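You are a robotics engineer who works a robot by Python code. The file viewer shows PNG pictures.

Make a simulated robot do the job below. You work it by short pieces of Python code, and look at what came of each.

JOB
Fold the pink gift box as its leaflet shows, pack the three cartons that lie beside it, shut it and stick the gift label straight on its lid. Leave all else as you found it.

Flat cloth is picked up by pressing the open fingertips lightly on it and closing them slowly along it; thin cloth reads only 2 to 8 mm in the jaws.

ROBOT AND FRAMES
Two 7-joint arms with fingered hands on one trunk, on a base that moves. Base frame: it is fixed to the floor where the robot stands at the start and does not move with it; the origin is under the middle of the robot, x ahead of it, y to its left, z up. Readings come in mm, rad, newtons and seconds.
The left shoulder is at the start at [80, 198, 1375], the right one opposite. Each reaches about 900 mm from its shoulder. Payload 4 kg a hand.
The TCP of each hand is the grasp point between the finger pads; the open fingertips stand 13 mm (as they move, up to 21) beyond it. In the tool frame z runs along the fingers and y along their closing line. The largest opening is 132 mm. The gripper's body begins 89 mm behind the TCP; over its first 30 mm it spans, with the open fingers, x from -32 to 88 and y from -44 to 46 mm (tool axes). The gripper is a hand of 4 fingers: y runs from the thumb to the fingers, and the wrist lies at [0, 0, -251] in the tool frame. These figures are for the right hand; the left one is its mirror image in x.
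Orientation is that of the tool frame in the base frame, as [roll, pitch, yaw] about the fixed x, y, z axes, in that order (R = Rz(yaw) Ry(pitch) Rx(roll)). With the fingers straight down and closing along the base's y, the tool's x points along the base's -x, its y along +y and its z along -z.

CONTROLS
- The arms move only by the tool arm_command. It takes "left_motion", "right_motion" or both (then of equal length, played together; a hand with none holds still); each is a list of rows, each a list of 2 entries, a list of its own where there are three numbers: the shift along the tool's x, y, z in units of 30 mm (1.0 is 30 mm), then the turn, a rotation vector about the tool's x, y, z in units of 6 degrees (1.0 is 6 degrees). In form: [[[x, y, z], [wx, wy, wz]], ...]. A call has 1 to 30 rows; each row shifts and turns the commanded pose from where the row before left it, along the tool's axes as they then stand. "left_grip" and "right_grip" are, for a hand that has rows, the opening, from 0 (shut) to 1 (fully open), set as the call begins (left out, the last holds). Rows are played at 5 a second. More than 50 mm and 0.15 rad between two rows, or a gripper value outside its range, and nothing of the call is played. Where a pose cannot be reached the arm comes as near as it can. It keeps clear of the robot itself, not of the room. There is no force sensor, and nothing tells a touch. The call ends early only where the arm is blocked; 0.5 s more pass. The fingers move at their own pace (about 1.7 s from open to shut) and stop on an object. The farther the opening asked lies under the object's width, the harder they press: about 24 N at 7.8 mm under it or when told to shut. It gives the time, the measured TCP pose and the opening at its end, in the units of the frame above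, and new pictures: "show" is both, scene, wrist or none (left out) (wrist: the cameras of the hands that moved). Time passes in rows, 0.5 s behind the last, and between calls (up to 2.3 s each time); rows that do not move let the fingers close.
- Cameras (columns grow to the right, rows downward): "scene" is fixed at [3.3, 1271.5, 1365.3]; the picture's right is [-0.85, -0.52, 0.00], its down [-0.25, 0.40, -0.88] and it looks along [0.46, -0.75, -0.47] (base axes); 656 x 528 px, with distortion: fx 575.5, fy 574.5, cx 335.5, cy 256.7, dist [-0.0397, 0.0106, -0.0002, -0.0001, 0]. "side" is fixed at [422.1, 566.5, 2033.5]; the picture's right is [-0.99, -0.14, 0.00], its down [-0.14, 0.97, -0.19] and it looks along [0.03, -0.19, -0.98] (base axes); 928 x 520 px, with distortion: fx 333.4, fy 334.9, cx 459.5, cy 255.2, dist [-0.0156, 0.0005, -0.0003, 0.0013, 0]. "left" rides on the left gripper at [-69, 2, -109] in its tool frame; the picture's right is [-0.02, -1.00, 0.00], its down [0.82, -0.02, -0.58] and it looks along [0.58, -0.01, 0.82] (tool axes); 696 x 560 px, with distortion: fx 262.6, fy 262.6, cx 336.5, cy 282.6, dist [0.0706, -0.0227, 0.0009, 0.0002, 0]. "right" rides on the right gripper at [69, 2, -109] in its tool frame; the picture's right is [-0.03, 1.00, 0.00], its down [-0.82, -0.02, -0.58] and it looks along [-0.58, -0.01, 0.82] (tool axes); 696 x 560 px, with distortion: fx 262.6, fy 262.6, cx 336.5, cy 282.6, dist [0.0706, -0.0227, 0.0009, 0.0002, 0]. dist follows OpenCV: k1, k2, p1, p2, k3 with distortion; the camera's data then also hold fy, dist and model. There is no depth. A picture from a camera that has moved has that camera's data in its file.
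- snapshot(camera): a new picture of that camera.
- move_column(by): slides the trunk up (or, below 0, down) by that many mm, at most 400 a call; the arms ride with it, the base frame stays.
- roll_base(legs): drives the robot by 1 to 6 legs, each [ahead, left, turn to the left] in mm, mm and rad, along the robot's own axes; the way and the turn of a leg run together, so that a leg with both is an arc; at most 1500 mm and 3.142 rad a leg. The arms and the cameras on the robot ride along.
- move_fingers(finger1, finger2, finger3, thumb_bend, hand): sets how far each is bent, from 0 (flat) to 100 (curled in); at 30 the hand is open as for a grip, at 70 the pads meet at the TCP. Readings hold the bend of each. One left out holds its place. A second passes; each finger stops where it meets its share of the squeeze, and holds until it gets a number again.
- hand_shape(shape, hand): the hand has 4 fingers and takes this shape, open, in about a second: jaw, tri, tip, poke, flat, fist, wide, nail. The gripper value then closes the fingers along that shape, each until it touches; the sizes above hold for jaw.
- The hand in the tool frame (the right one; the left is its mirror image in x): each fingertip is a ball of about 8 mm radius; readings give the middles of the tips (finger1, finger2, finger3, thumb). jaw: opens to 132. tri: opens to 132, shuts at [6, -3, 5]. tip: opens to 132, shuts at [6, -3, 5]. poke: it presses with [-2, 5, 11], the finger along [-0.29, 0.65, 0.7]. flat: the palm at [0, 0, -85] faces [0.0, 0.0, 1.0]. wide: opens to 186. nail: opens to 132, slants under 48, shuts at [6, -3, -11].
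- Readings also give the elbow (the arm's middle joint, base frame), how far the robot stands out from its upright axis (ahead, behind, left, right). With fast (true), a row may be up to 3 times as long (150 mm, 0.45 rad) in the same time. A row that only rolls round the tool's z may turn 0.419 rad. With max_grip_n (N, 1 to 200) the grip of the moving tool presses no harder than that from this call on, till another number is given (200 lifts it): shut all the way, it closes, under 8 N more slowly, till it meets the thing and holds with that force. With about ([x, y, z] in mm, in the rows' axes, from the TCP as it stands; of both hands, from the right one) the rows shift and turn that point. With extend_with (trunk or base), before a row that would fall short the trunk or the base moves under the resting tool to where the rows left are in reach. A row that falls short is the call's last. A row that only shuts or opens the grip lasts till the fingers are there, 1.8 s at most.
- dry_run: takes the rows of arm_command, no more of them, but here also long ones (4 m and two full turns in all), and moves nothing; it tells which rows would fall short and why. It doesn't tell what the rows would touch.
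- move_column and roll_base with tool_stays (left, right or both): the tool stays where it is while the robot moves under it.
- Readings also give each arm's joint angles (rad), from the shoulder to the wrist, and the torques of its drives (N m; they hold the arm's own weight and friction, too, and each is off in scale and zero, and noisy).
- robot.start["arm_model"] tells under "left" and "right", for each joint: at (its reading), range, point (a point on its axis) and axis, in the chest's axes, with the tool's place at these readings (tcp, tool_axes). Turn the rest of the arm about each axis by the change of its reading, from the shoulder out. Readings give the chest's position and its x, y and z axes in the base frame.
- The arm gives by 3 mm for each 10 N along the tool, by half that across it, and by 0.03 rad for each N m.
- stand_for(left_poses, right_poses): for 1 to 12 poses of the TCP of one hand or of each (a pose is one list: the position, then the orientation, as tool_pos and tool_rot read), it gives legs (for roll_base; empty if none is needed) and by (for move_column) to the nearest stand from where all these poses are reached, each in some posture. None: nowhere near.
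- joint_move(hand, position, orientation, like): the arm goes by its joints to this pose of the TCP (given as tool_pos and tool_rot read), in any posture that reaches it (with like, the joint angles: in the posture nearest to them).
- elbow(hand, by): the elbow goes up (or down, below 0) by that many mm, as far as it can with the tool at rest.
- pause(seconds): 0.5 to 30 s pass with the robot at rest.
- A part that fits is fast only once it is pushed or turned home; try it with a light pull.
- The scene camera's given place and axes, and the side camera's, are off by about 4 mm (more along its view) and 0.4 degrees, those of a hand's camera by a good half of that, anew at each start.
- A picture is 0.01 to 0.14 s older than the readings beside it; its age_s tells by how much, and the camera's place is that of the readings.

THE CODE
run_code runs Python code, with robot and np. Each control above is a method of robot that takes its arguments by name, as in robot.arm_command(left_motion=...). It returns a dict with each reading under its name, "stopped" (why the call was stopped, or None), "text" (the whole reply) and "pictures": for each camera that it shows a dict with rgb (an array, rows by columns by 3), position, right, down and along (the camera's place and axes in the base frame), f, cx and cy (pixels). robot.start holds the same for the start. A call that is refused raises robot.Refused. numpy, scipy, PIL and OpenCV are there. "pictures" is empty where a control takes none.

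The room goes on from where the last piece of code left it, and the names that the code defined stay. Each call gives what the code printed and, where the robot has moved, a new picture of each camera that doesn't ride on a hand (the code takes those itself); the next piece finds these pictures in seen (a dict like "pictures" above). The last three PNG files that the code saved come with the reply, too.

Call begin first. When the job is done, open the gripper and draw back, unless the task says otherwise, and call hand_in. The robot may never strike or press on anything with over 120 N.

Request:
begin()

```text
The code runs in /workdir/runs/start0.
time_s: 0.0
left_tool_pos: [329.9, 205.8, 1025.0]
left_tool_rot: [3.14, 0.0, 3.141]
left_width: 131.9
left_shape: jaw
left_bend: [30.0, 30.0, 30.0, 30.0]
left_fingertips: [[-18.6, 73.9, 4.7], [18.1, 74.2, 5.0], [18.6, -74.1, 5.2], [-17.9, -73.8, 5.3]]
left_joint angles: [0.033, -1.161, 1.66, 1.515, 1.154, -2.707, 2.693]
left_joint torques: [0.09, 2.09, 9.73, 5.51, 0.01, 0.08, 0.06]
left_elbow: [40.7, 192.5, 1175.9]
right_tool_pos: [366.4, -130.3, 1031.2]
right_tool_rot: [3.141, 0.001, 3.141]
right_width: 131.9
right_shape: jaw
right_bend: [30.0, 30.0, 30.0, 30.0]
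right_fingertips: [[17.8, 74.3, 5.0], [-18.7, 74.7, 5.4], [-18.1, -74.3, 5.0], [18.1, -74.0, 5.3]]
right_joint angles: [-0.232, -0.915, 1.656, 1.319, 1.847, 2.861, 0.508]
right_joint torques: [-0.59, 2.6, 12.02, 4.9, 0.11, 0.01, 0.08]
right_elbow: [88.4, -195.5, 1171.8]
trunk travel left (down, up): [-784.0, 56.0]
robot x, y, heading: [-0.1, 0.5, -0.0]
stands out: [426.0, 275.0, 289.0, 293.0]
chest position: [0.3, -0.7, 1374.4]
chest axes: [[1.0, 0.0, -0.0007], [0.0, 1.0, -0.0001], [0.0007, 0.0001, 1.0]]
at 0 s; pictures: scene, side
```

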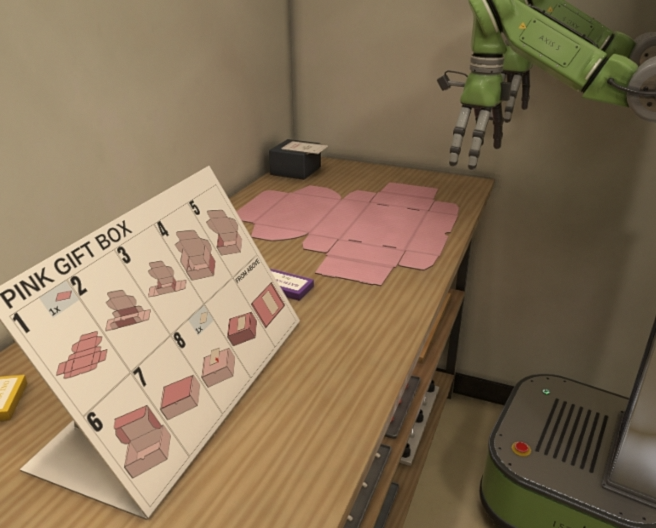

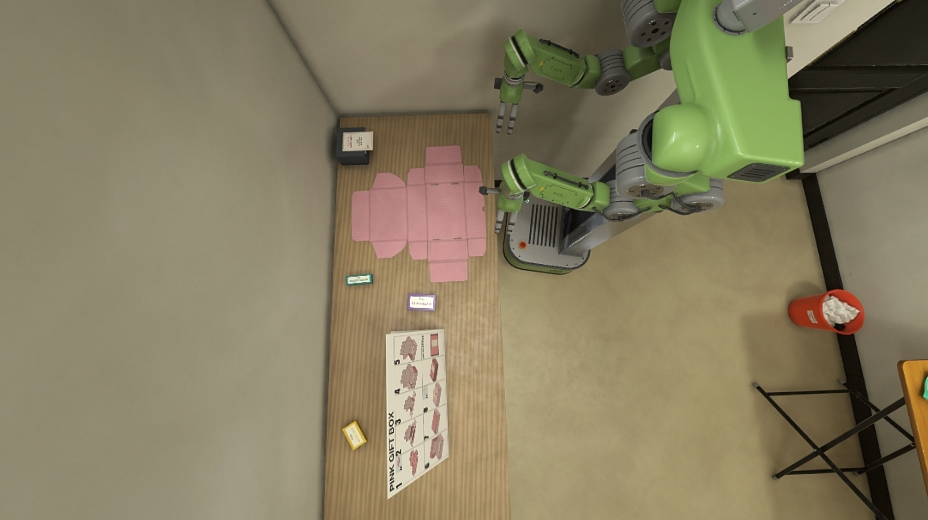

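```python
from PIL import Image
import cv2
print(robot.start.keys())
P=robot.start['pictures']
for k,v in P.items():
    print(k,{a:b for a,b in v.items() if a!='rgb'}, v['rgb'].shape)
def save(img,name,scale=1,box=None):
    im=Image.fromarray(np.asarray(img).astype(np.uint8))
    if box: im=im.crop(box)
    if scale!=1: im=im.resize((int(im.width*scale),int(im.height*scale)),Image.LANCZOS)
    im.save(name)
save(P['scene']['rgb'],'a.png',3.5,(0,150,320,528))
save(P['side']['rgb'],'b.png',4,(310,100,530,330))
print(robot.start['arm_model'])
```

```text
dict_keys(['stopped', 'text', 'time_s', 'left_tool_pos', 'left_tool_rot', 'left_width', 'left_shape', 'left_bend', 'left_fingertips', 'left_joint angles', 'left_joint torques', 'left_elbow', 'right_tool_pos', 'right_tool_rot', 'right_width', 'right_shape', 'right_bend', 'right_fingertips', 'right_joint angles', 'right_joint torques', 'right_elbow', 'trunk travel left (down, up)', 'robot x, y, heading', 'stands out', 'chest position', 'chest axes', 'pictures', 'arm_model'])
scene {'position': array([   3.3, 1271.5, 1365.3]), 'right': array([-0.8516, -0.5243,  0.    ]), 'down': array([-0.2473,  0.4017, -0.8817]), 'along': array([ 0.4623, -0.7508, -0.4718]), 'f': 575.5, 'cx': 335.5, 'cy': 256.7, 'fy': 574.5, 'dist': array([-0.0397,  0.0106, -0.0002, -0.0001,  0.    ]), 'model': 'radial', 'age_s': 0.039} (528, 656, 3)
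right {'position': array([ 297.1, -128.3, 1142.1]), 'right': array([0.0246, 0.9997, 0.    ]), 'down': array([ 0.8164, -0.02  ,  0.5772]), 'along': array([ 0.5771, -0.0142, -0.8166]), 'f': 262.6, 'cx': 336.5, 'cy': 282.6, 'fy': 262.6, 'dist': array([ 0.0706, -0.0227,  0.0009,  0.0002,  0.    ]), 'model': 'radial', 'age_s': 0.054} (560, 696, 3)
left {'position': array([ 397.2,  206.5, 1133.9]), 'right': array([ 0.0247, -0.9997, -0.0014]), 'down': array([-0.8158, -0.021 ,  0.5779]), 'along': array([-0.5777, -0.0132, -0.8161]), 'f': 262.6, 'cx': 336.5, 'cy': 282.6, 'fy': 262.6, 'dist': array([ 0.0706, -0.0227,  0.0009,  0.0002,  0.    ]), 'model': 'radial', 'age_s': 0.031} (560, 696, 3)
side {'position': array([ 422.1,  566.5, 2033.5]), 'right': array([-0.9904, -0.1382,  0.    ]), 'down': array([-0.1357,  0.9726, -0.1889]), 'along': array([ 0.0261, -0.1871, -0.982 ]), 'f': 333.4, 'cx': 459.5, 'cy': 255.2, 'fy': 334.9, 'dist': array([-0.0156,  0.0005, -0.0003,  0.0013,  0.    ]), 'model': 'radial', 'age_s': 0.056} (520, 928, 3)
{'left': {'at': [0.03246, -1.15995, 1.65998, 1.51547, 1.15384, -2.70648, 2.69217], 'range': [[-1.8675, 1.8675], [-1.15192, 2.16421], [-0.45379, 1.65806], [0.03491, 2.56563], [-2.86234, 2.86234], [-2.86234, 2.86234], [-3.00197, 3.00197]], 'point': [[79.0, 197.4, 100.3], [79.0, 197.4, 0.2], [-74.8, 192.4, -67.0], [37.4, 196.1, -197.0], [141.0, 199.4, -187.4], [328.1, 205.5, -98.0], [328.2, 205.5, -168.0]], 'axis': [[-0.0007, -0.0001, 1.0], [0.0324, -0.9995, -0.0001], [0.0324, -0.9995, -0.0001], [0.0324, -0.9995, -0.0001], [-0.9019, -0.0292, -0.4309], [-0.7807, -0.3762, 0.499], [-0.0012, -0.0008, 1.0]], 'slides': [False, False, False, False, False, False, False], 'tcp': [328.4, 205.7, -349.4], 'tool_axes': [[-1.0, 0.0005, -0.0012], [0.0005, 1.0, 0.0008],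 [0.0012, 0.0008, -1.0]]}, 'right': {'at': [-0.23178, -0.91543, 1.65562, 1.32017, 1.84691, 2.86007, 0.50807], 'range': [[-1.8675, 1.8675], [-1.15192, 2.16421], [-0.45379, 1.65806], [0.03491, 2.56563], [-2.86234, 2.86234], [-2.86234, 2.86234], [-3.00197, 3.00197]], 'point': [[79.0, -197.7, 100.2], [79.0, -197.7, 0.2], [-50.5, -228.2, -102.3], [85.7, -196.1, -201.9], [186.1, -172.4, -187.7], [364.2, -130.3, -90.0], [364.3, -130.3, -160.0]], 'axis': [[0.0007, 0.0001, -1.0], [0.2298, -0.9732, 0.0001], [0.2298, -0.9732, 0.0001], [0.2298, -0.9732, 0.0001], [0.8586, 0.2027, 0.4709], [0.757, 0.4213, -0.4994], [0.0009, 0.0002, -1.0]], 'slides': [False, False, False, False, False, False, False], 'tcp': [364.4, -130.3, -341.3], 'tool_axes': [[-1.0, 0.0, -0.0009], [0.0, 1.0, 0.0002], [0.0009, 0.0002, -1.0]]}}
at 0 s; pictures: a.png, b.png
```

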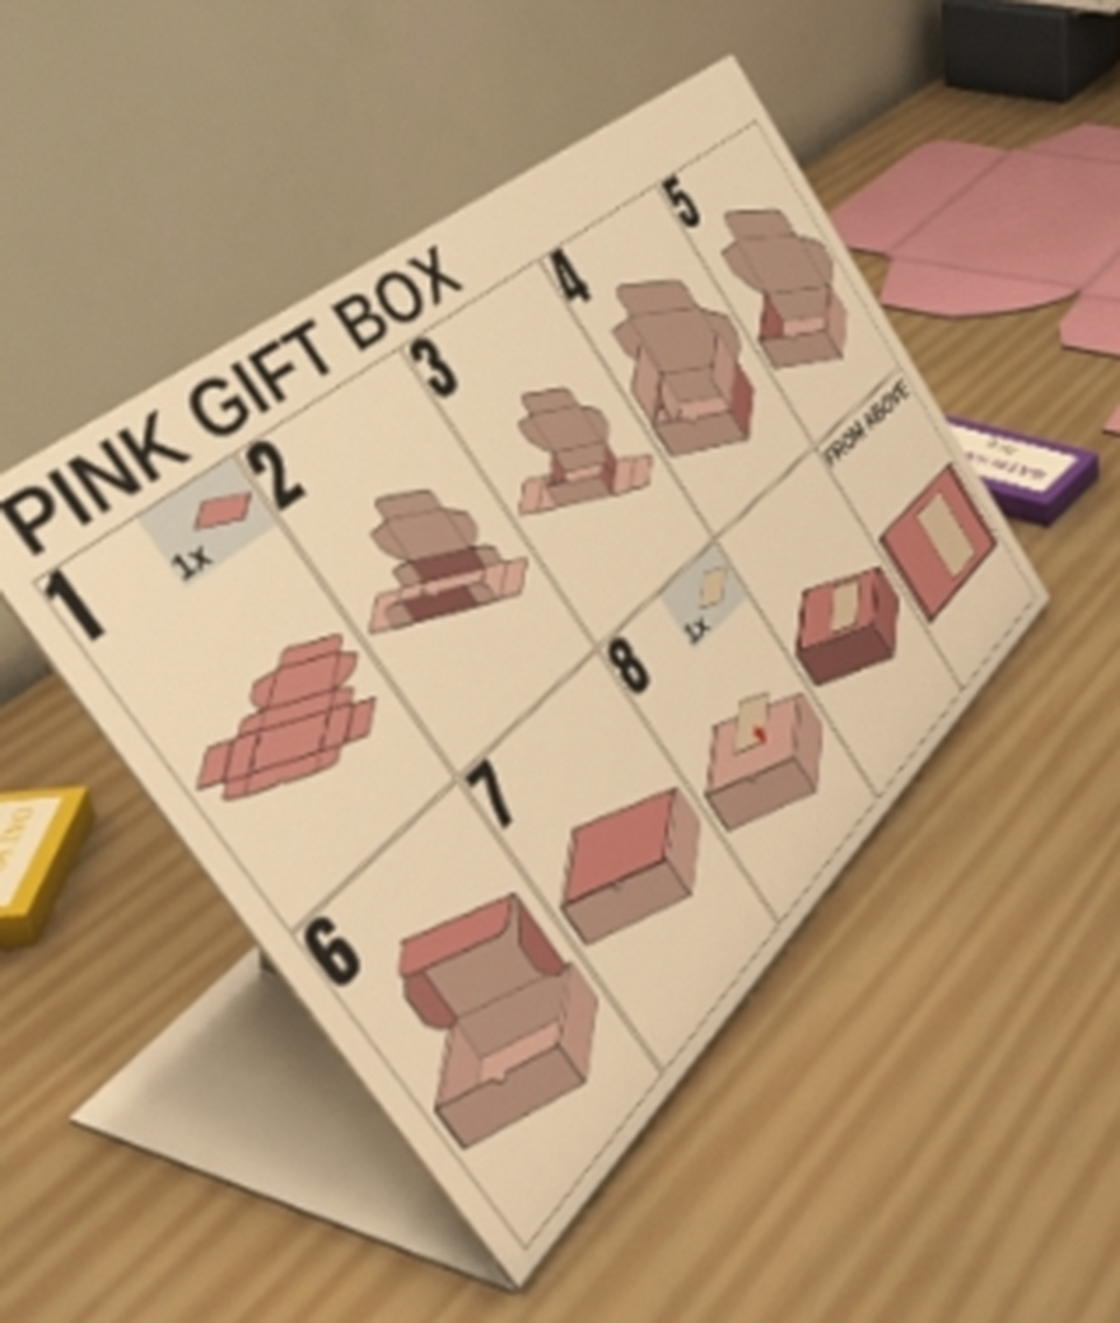

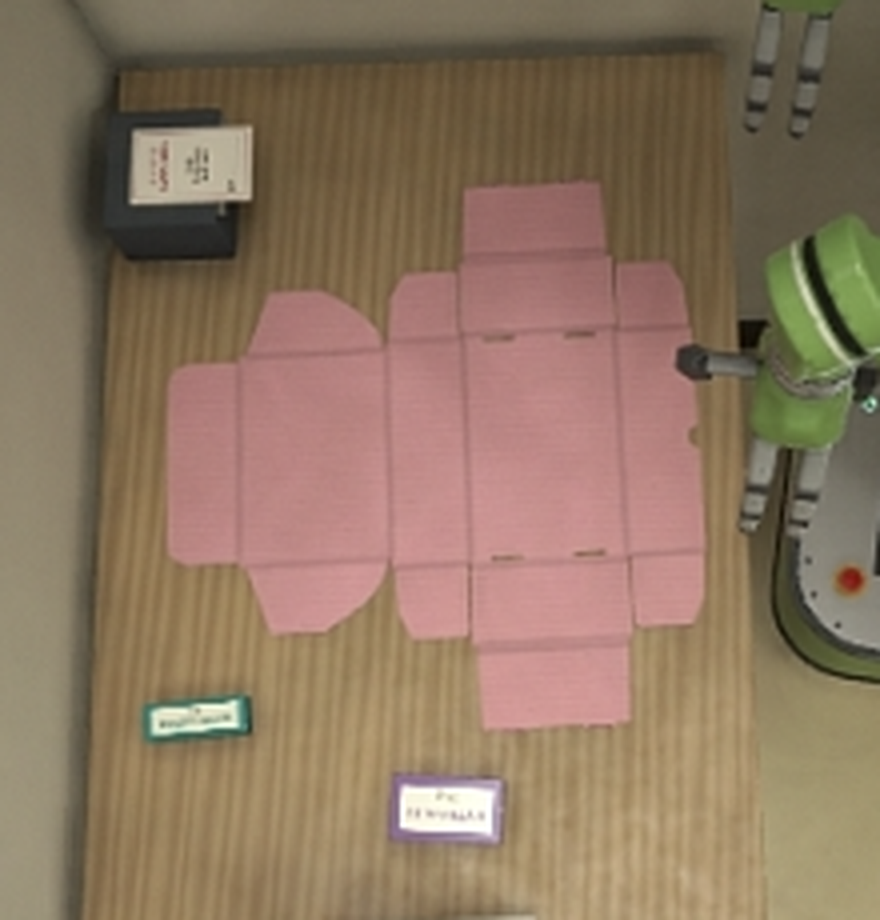

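```python
save(P['left']['rgb'],'a.png',1.5)
save(P['right']['rgb'],'b.png',1.5)
save(P['scene']['rgb'],'c.png',4,(220,120,500,320))
```

```text
at 0 s; pictures: a.png, b.png, c.png
```

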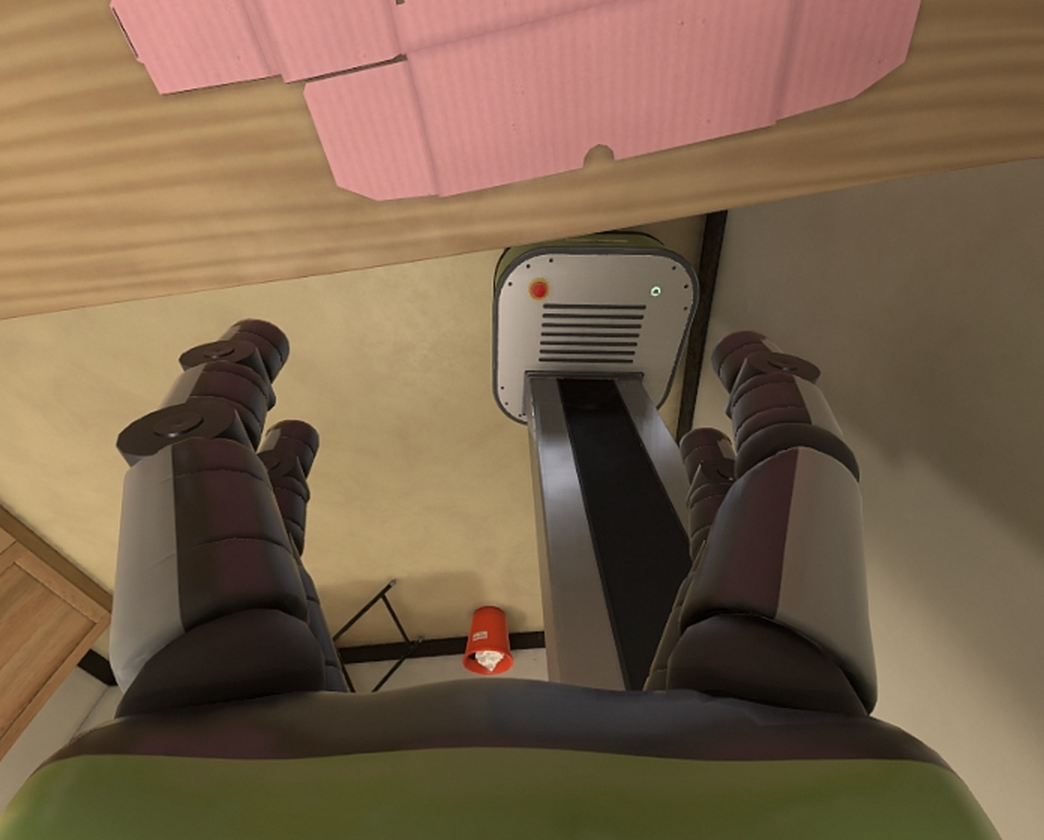

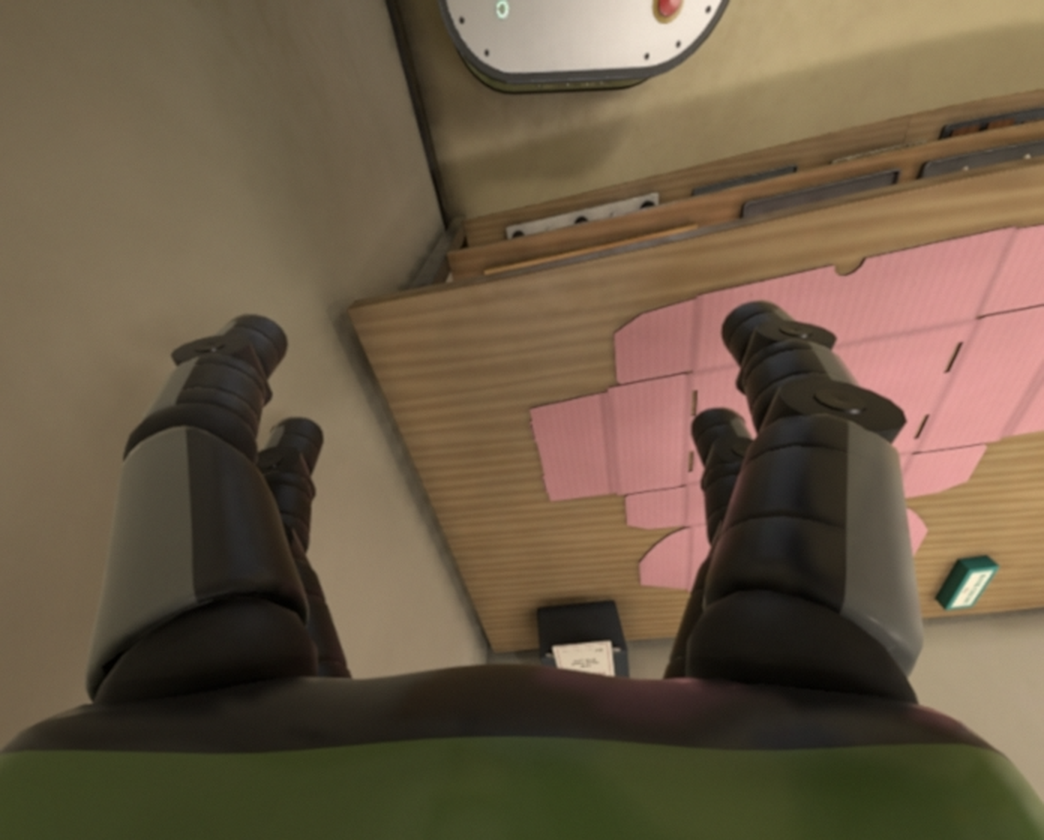

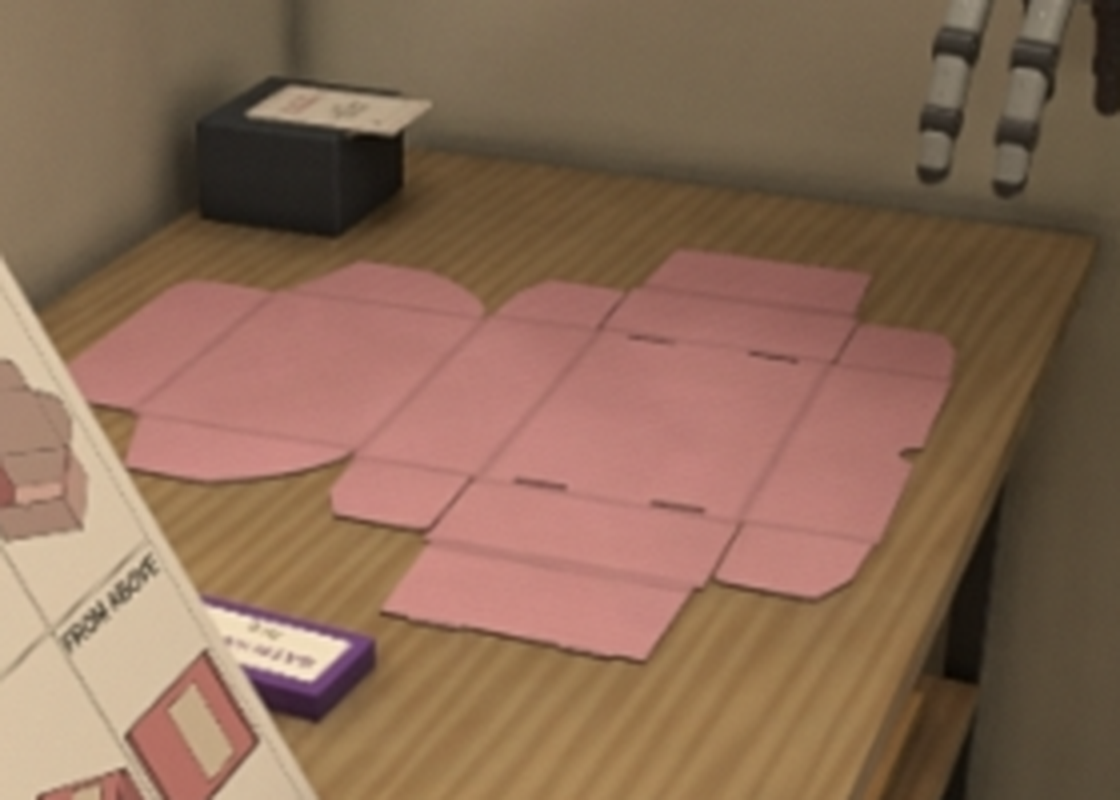

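```python
from scipy.spatial.transform import Rotation as Rot
np.set_printoptions(precision=2,suppress=True,linewidth=150)
def camK(c): return np.array([[c['f'],0,c['cx']],[0,c.get('fy',c['f']),c['cy']],[0,0,1.]])
def camR(c): return np.array([c['right'],c['down'],c['along']],float)
def proj(c,X):
    X=np.atleast_2d(np.asarray(X,float)); Y=(X-c['position'])@camR(c).T
    z=np.maximum(Y[:,2],1e-3)
    x=Y[:,0]/z;y=Y[:,1]/z; k1,k2,p1,p2,k3=c['dist']; r2=x*x+y*y
    r2c=np.minimum(r2,3.2)
    d=1+k1*r2c+k2*r2c**2+k3*r2c**3
    xd=x*d+2*p1*x*y+p2*(r2c+2*x*x); yd=y*d+p1*(r2c+2*y*y)+2*p2*x*y
    return np.stack([c['f']*xd+c['cx'],c.get('fy',c['f'])*yd+c['cy']],1)
def ray(c,uv):
    p=cv2.undistortPointsIter(np.array([[uv]],float),camK(c),np.array(c['dist'],float),None,None,(cv2.TERM_CRITERIA_COUNT|cv2.TERM_CRITERIA_EPS,100,1e-9))[0,0]
    d=camR(c).T@np.array([p[0],p[1],1.]); return d/np.linalg.norm(d)
def onz(c,uv,z):
    d=ray(c,uv); return c['position']+d*(z-c['position'][2])/d[2]
def tri(obs):
    A=np.zeros((3,3));b=np.zeros(3)
    for c,uv in obs:
        d=ray(c,uv);M=np.eye(3)-np.outer(d,d);A+=M;b+=M@c['position']
    X=np.linalg.solve(A,b)
    return X,[float(np.linalg.norm(np.cross(ray(c,uv),X-c['position']))) for c,uv in obs]
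def S(p,box,s): return (box[0]+(p[0]+.5)/s-.5, box[1]+(p[1]+.5)/s-.5)
sc=lambda p:S(p,(220,120),4); sd=lambda p:S(p,(310,100),4); w=lambda p:S(p,(0,0),1.5)
print('notch',tri([(P['scene'],sc((901,454))),(P['side'],sd((689,436))),(P['left'],w((598,146))),(P['right'],w((850,274)))]))
print('FL ear/side',tri([(P['scene'],sc((742,522))),(P['side'],sd((629,555))),(P['left'],w((407,57))),(P['right'],w((979,317)))]))
print('R end front',tri([(P['scene'],sc((871,273))),(P['side'],sd((598,183))),(P['right'],w((530,408)))]))
print('R end back',tri([(P['scene'],sc((680,250))),(P['side'],sd((465,188))),(P['right'],w((551,499)))]))
print('L end front',tri([(P['scene'],sc((645,659))),(P['side'],sd((629,721))),(P['left'],w((161,94)))]))
print('table corner',tri([(P['scene'],sc((1098,236))),(P['side'],sd((721,55))),(P['right'],w((349,309)))]))
```

```text
notch (array([397.27, 144.76, 803.32]), [9.07767344923651, 5.585438830695996, 3.398033637785188, 2.1012198626054865])
FL ear/side (array([437.57, 268.2 , 802.45]), [8.555563745734705, 4.408380026222464, 3.9735832264674436, 2.5107641038728685])
R end front (array([ 522.8 , -108.44,  799.91]), [7.44730686756499, 5.603909231660437, 3.1474365834870452])
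R end back (array([654.41, -82.6 , 800.01]), [6.386154941686178, 6.931880613715204, 2.462737722658856])
L end front (array([416.08, 423.15, 802.88]), [7.080787159954448, 3.2448134598492713, 5.199260734840974])
table corner (array([ 417.37, -269.31,  796.95]), [7.770299391959069, 5.366276710607227, 3.5104672868817417])
at 0 s; pictures: none, as the robot has not moved
```

```python
def rect(c,O,U,V,ur,vr,s=2.,grid=None):
    # image columns along U, rows along V
    us=np.arange(ur[0],ur[1],1/s); vs=np.arange(vr[0],vr[1],1/s)
    uu,vv=np.meshgrid(us,vs)
    X=np.asarray(O,float)+uu.reshape(-1,1)*np.asarray(U,float)+vv.reshape(-1,1)*np.asarray(V,float)
    p=proj(c,X).astype(np.float32)
    im=cv2.remap(np.asarray(c['rgb']),p[:,0].reshape(uu.shape),p[:,1].reshape(uu.shape),cv2.INTER_CUBIC)
    return im
def top(c,z,xr,yr,s=1.5,grid=50):
    # x up, y left
    im=rect(c,[0,0,z],[0,-1,0],[-1,0,0],(-yr[1],-yr[0]),(-xr[1],-xr[0]),s).copy()
    if grid:
        for x in np.arange(np.ceil(xr[0]/grid)*grid,xr[1],grid):
            r=int((xr[1]-x)*s); cv2.putText(im,str(int(x)),(2,r),0,0.4,(0,0,255),1)
            for y in np.arange(np.ceil(yr[0]/grid)*grid,yr[1],grid):
                cc=int((yr[1]-y)*s); cv2.drawMarker(im,(cc,r),(0,0,255),cv2.MARKER_CROSS,5,1)
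        for y in np.arange(np.ceil(yr[0]/grid)*grid,yr[1],grid):
            cc=int((yr[1]-y)*s); cv2.putText(im,str(int(y)),(cc,12),0,0.4,(0,0,255),1)
    return im
save(top(P['side'],802,(200,1050),(-350,1300),0.9,100),'a.png')
save(top(P['side'],802,(300,1020),(-280,600),1.4),'b.png')
# leaflet
src=np.float32([S(p,(0,150),3.5) for p in [(35,578),(757,120),(1036,592),(525,1250)]])
dst=np.float32([(50,150),(1550,150),(1550,1050),(50,1050)])
H=cv2.getPerspectiveTransform(src,dst)
save(cv2.warpPerspective(P['scene']['rgb'],H,(1600,1100),flags=cv2.INTER_CUBIC),'c.png')
```

```text
at 0 s; pictures: a.png, b.png, c.png
```

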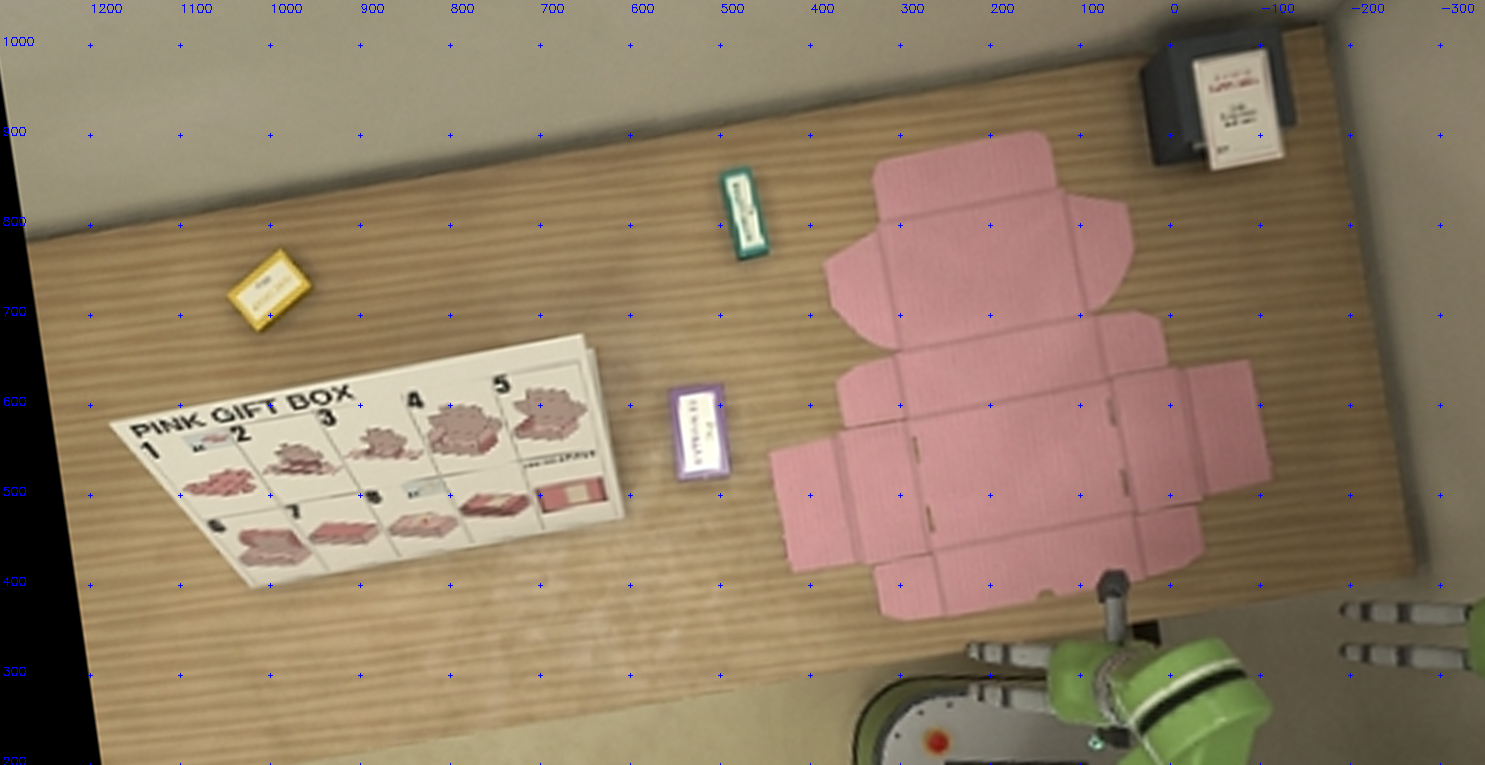

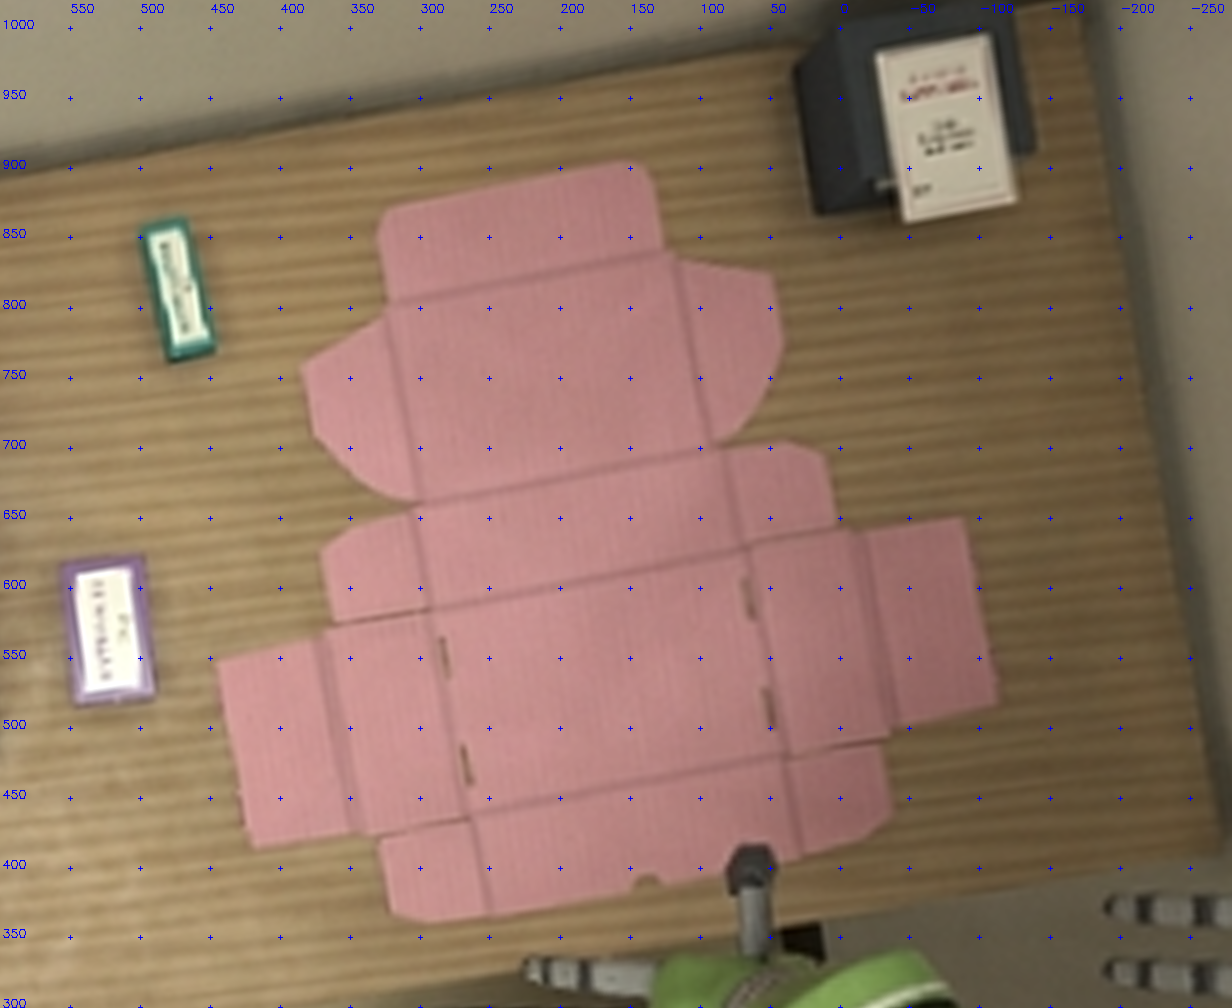

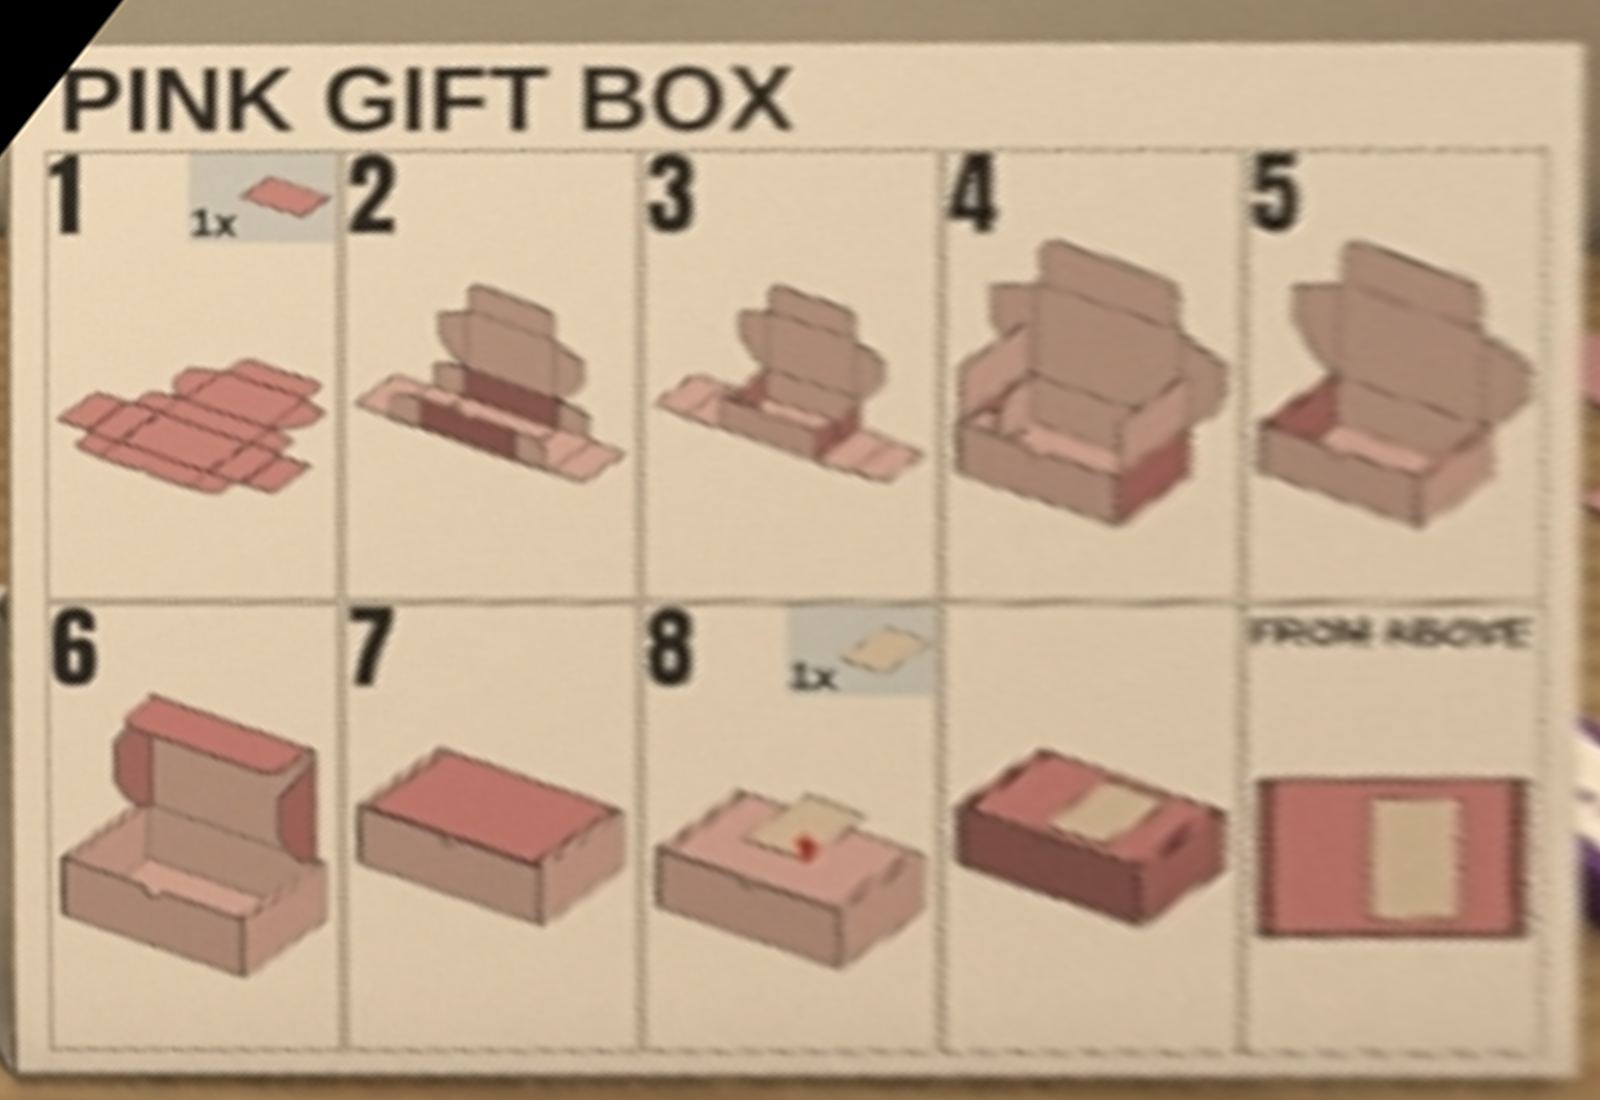

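```python
from scipy.spatial.transform import Slerp
st=dict(robot.start)
def upd(r):
    global st
    for k,v in r.items():
        if k not in('pictures',): st[k]=v
    if r.get('stopped'): print('STOPPED:',r['stopped'])
    return r
def pose(h): return np.array(st[h+'_tool_pos'],float), Rot.from_euler('xyz',st[h+'_tool_rot']).as_matrix()
def unit(v): v=np.asarray(v,float); return v/np.linalg.norm(v)
def Rzy(z,y):
    z=unit(z); y=np.asarray(y,float); y=unit(y-z*(y@z)); return np.column_stack([np.cross(y,z),y,z])
def Rzx(z,x):
    z=unit(z); x=np.asarray(x,float); x=unit(x-z*(x@z)); return np.column_stack([x,np.cross(z,x),z])
def rv(axis,deg): return Rot.from_rotvec(unit(axis)*np.radians(deg)).as_matrix()
def interp(p0,R0,p1,R1,step=30,rstep=7.5,n=None):
    w_=Rot.from_matrix(R0.T@R1).as_rotvec()
    if n is None: n=max(1,int(np.ceil(max(np.linalg.norm(p1-p0)/step,np.degrees(np.linalg.norm(w_))/rstep)-1e-9)))
    return [(p0+(p1-p0)*i/n,R0@Rot.from_rotvec(w_*i/n).as_matrix()) for i in range(1,n+1)]
def torows(p,R,poses):
    rows=[]
    for p1,R1 in poses:
        rows.append([list(map(float,R.T@(p1-p)/30)),list(map(float,np.degrees(Rot.from_matrix(R.T@R1).as_rotvec())/6))]); p,R=p1,R1
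    return rows
AM=robot.start['arm_model']
def fk(h,q,chest=None):
    m=AM[h]; R=np.eye(3); t=np.zeros(3); pts=[]
    for i in range(7):
        a=np.array(m['axis'][i]);p=np.array(m['point'][i]); pts.append(R@p+t)
        Ri=Rot.from_rotvec(unit(a)*(q[i]-m['at'][i])).as_matrix()
        t=R@(p-Ri@p)+t; R=R@Ri
    tcp=R@np.array(m['tcp'])+t; Rt=R@np.array(m['tool_axes']).T
    C=np.array(st['chest axes']).T; c=np.array(st['chest position']) if chest is None else chest
    return C@tcp+c, C@Rt, np.array(pts)@C.T+c
for h in('left','right'):
    a,b,c=fk(h,st[h+'_joint angles']); print(a,pose(h)[0]); print(c)
cmd={h:pose(h) for h in('left','right')}
p,R=cmd['left']
R1=rv([0,0,1],0)@R
p1=np.array([520,200,1080.])
rows=torows(p,R,interp(p,R,p1,R1))
print(robot.dry_run(left_motion=rows)['text'])
r=upd(robot.arm_command(left_motion=rows,show='wrist'))
print(r['text'])
cmd['left']=(p1,R1)
save(r['pictures']['left']['rgb'],'a.png',2)
```

```text
[ 327.97  205.15 1024.36] [ 329.9  205.8 1025. ]
[[  79.37  196.71 1474.62]
 [  79.3   196.7  1374.52]
 [ -74.61  191.61 1307.59]
 [  37.36  195.35 1177.4 ]
 [ 140.98  198.71 1186.77]
 [ 328.27  204.92 1275.76]
 [ 328.2   204.93 1205.76]]
[ 364.42 -130.76 1032.81] [ 366.4 -130.3 1031.2]
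[[  79.37 -198.39 1474.56]
 [  79.3  -198.4  1374.56]
 [ -50.22 -228.93 1272.1 ]
 [  85.98 -196.79 1172.52]
 [ 186.39 -173.07 1186.61]
 [ 364.58 -130.91 1284.11]
 [ 364.58 -130.87 1214.11]]
left hand would fall short: row 2, 3 (row 2: joint 3, 6 at its end (1 is at the shoulder); short by 10.0 mm and 0.0 rad; another posture of the arm reaches the last pose; with extend_with the robot looks for a place from which the rows are in reach)
left fingertips at the last pose, as now bent (base frame): [[538.0, 274.0, 1075.0], [502.0, 274.0, 1075.0], [501.0, 126.0, 1075.0], [537.0, 126.0, 1075.0]]
time_s: 1.4
left_tool_pos: [366.2, 204.8, 1034.6]
left_tool_rot: [3.14, -0.002, 3.141]
left_width: 131.9
left_shape: jaw
left_bend: [30.0, 30.0, 30.0, 30.0]
left_fingertips: [[-18.6, 73.9, 4.7], [18.1, 74.2, 5.0], [18.6, -74.1, 5.2], [-17.9, -73.8, 5.3]]
left_joint angles: [0.023, -0.963, 1.677, 1.342, 1.279, -2.845, 2.827]
left_joint torques: [-0.13, 3.31, 10.37, 5.59, -0.04, 0.19, 0.06]
left_elbow: [75.7, 199.3, 1176.0]
left hand out of reach, approached as far as the arm can: row 2 (row 2: joint 3, 6 at its end (1 is at the shoulder); short by 18.0 mm and 0.0 rad)
right_tool_pos: [366.6, -130.2, 1031.2]
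right_tool_rot: [3.141, 0.0, 3.141]
right_width: 131.9
right_shape: jaw
right_bend: [30.0, 30.0, 30.0, 30.0]
right_fingertips: [[17.8, 74.3, 5.0], [-18.7, 74.7, 5.4], [-18.1, -74.3, 5.0], [18.1, -74.0, 5.3]]
right_joint angles: [-0.232, -0.918, 1.658, 1.319, 1.847, 2.861, 0.508]
right_joint torques: [-0.47, 2.71, 12.19, 4.74, 0.14, 0.0, 0.07]
right_elbow: [86.5, -197.4, 1172.7]
left joints allow a turn about the tool's z of: [5.76, -0.175]
trunk travel left (down, up): [-784.0, 56.0]
robot x, y, heading: [-0.1, 0.5, -0.0]
stands out: [462.0, 275.0, 288.0, 293.0]
chest position: [1.8, -0.9, 1374.7]
chest axes: [[1.0, 0.0, -0.0012], [0.0, 1.0, -0.0001], [0.0012, 0.0001, 1.0]]
at 1 s; pictures: scene, side, a.png
```

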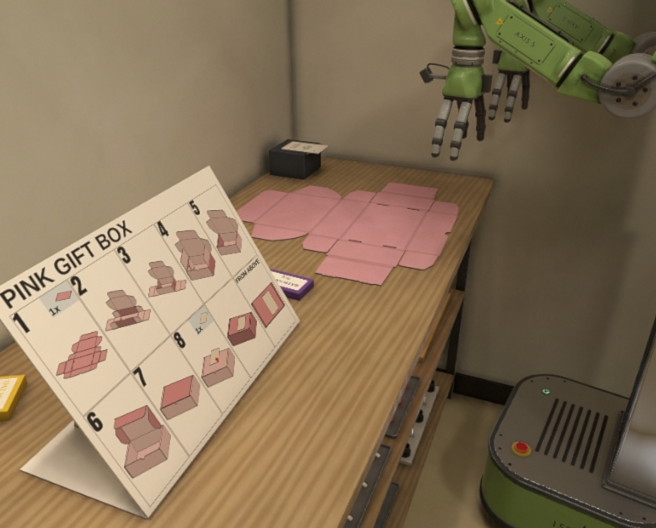

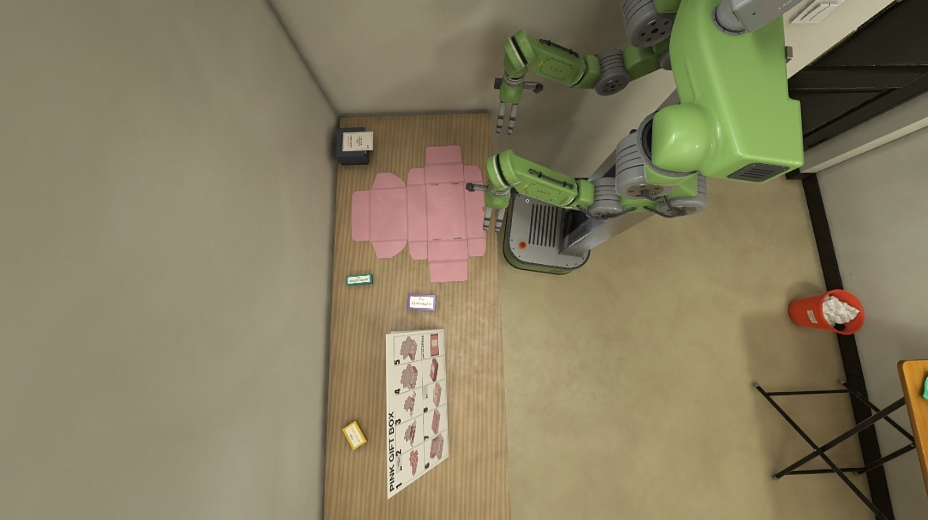

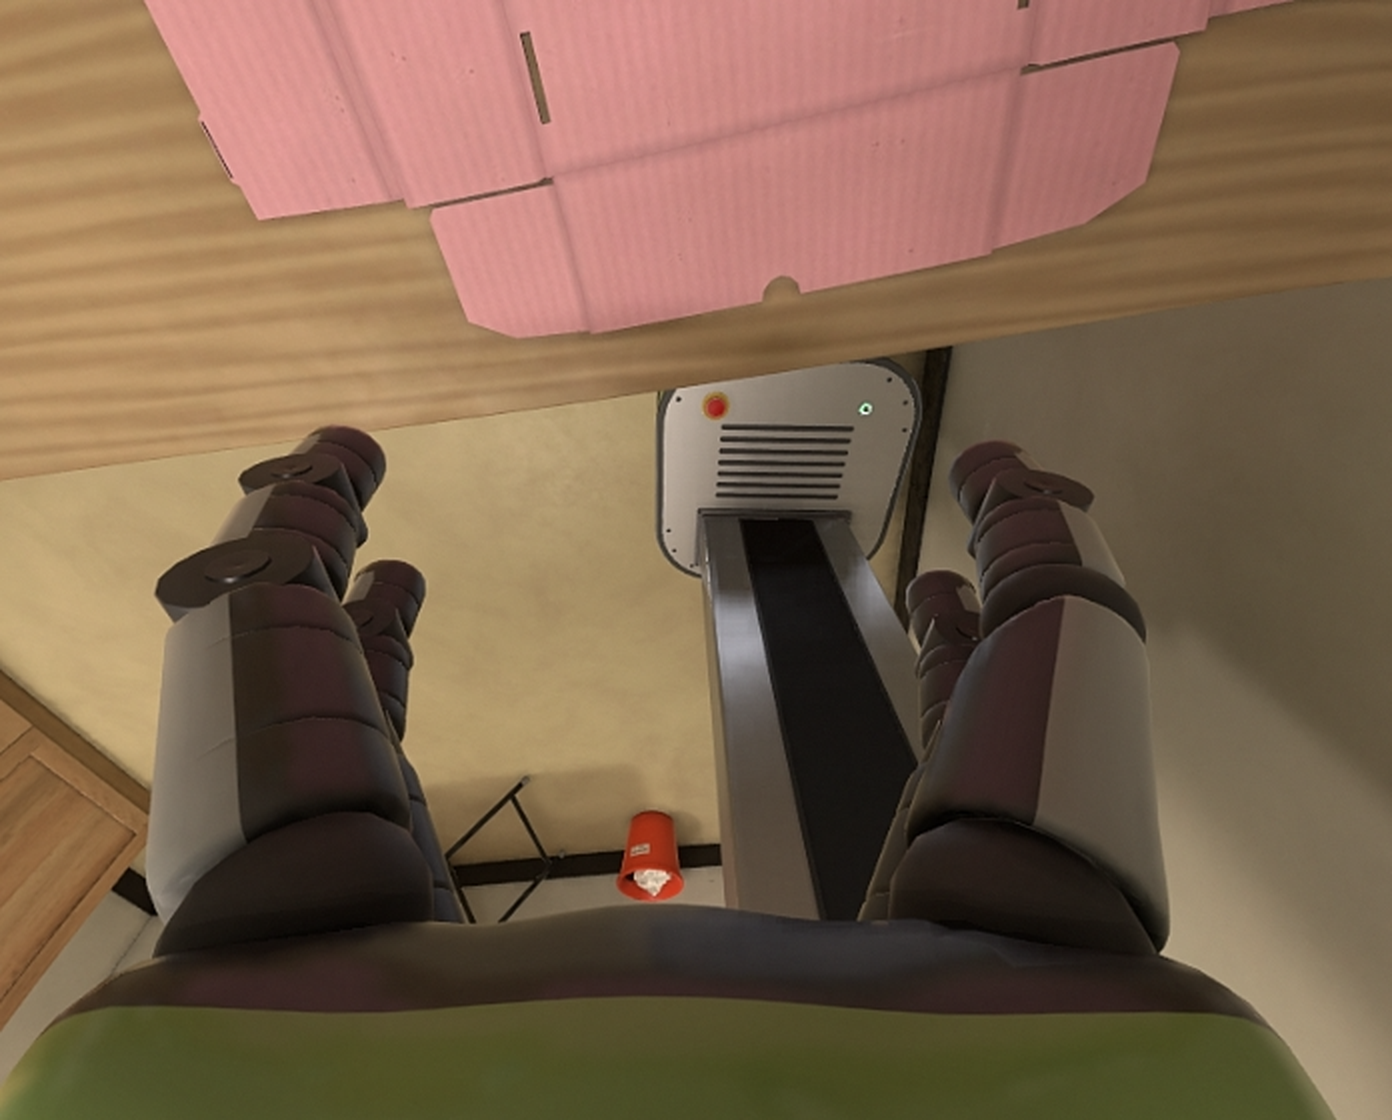

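```python
for h in('left','right'):
    q0=np.zeros(7); a,b,c=fk(h,q0,np.zeros(3)); print(h,a,'\n',b,'\n',c)
def zero_model(h):
    m=AM[h]; R=np.eye(3); t=np.zeros(3); pts=[];ax=[]
    for i in range(7):
        a=unit(m['axis'][i]);p=np.array(m['point'][i]); pts.append(R@p+t); ax.append(R@a)
        Ri=Rot.from_rotvec(a*(0-m['at'][i])).as_matrix(); t=R@(p-Ri@p)+t; R=R@Ri
    return np.array(pts),np.array(ax),R@np.array(m['tcp'])+t,R@np.array(m['tool_axes']).T
ZM={h:zero_model(h) for h in AM}
for h in ZM: print(ZM[h][1])
print(tri([(P['scene'],(521,448)),(P['side'],sd((849,580))),(P['left'],w((539,289))),(P['right'],w((668,5)))]))
save(top(P['side'],300,(-400,500),(-450,450),1,100),'a.png')
```

```text
left [  78.87  197.46 -892.29] 
 [[-0.  1. -0.]
 [ 1.  0.  0.]
 [ 0. -0. -1.]] 
 [[  79.12  197.41  100.19]
 [  79.    197.4     0.09]
 [  78.95  197.39 -167.83]
 [ 114.93  197.44 -335.78]
 [  78.89  197.38 -433.44]
 [  78.85  197.4  -640.89]
 [  78.88  197.4  -710.89]]
right [  78.47 -197.69 -892.21] 
 [[-0.  1. -0.]
 [ 1.  0. -0.]
 [-0. -0. -1.]] 
 [[  79.12 -197.69  100.12]
 [  79.   -197.68    0.12]
 [  78.98 -197.6  -167.82]
 [ 114.92 -197.65 -335.78]
 [  78.83 -197.67 -433.46]
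 [  78.68 -197.7  -640.91]
 [  78.61 -197.73 -710.91]]
[[-0.   -0.    1.  ]
 [-0.   -1.   -0.  ]
 [-0.   -1.   -0.  ]
 [-0.   -1.   -0.  ]
 [-0.   -0.    1.  ]
 [-0.   -0.87  0.5 ]
 [-0.   -0.    1.  ]]
[[ 0.    0.   -1.  ]
 [ 0.   -1.   -0.  ]
 [ 0.   -1.   -0.  ]
 [ 0.   -1.   -0.  ]
 [ 0.   -0.   -1.  ]
 [ 0.   -0.87 -0.5 ]
 [ 0.   -0.   -1.  ]]
(array([143.63, 126.1 , 252.93]), [9.516962603048741, 5.537171327751658, 5.207287555302363, 0.9051121588155501])
at 1 s; pictures: a.png
```

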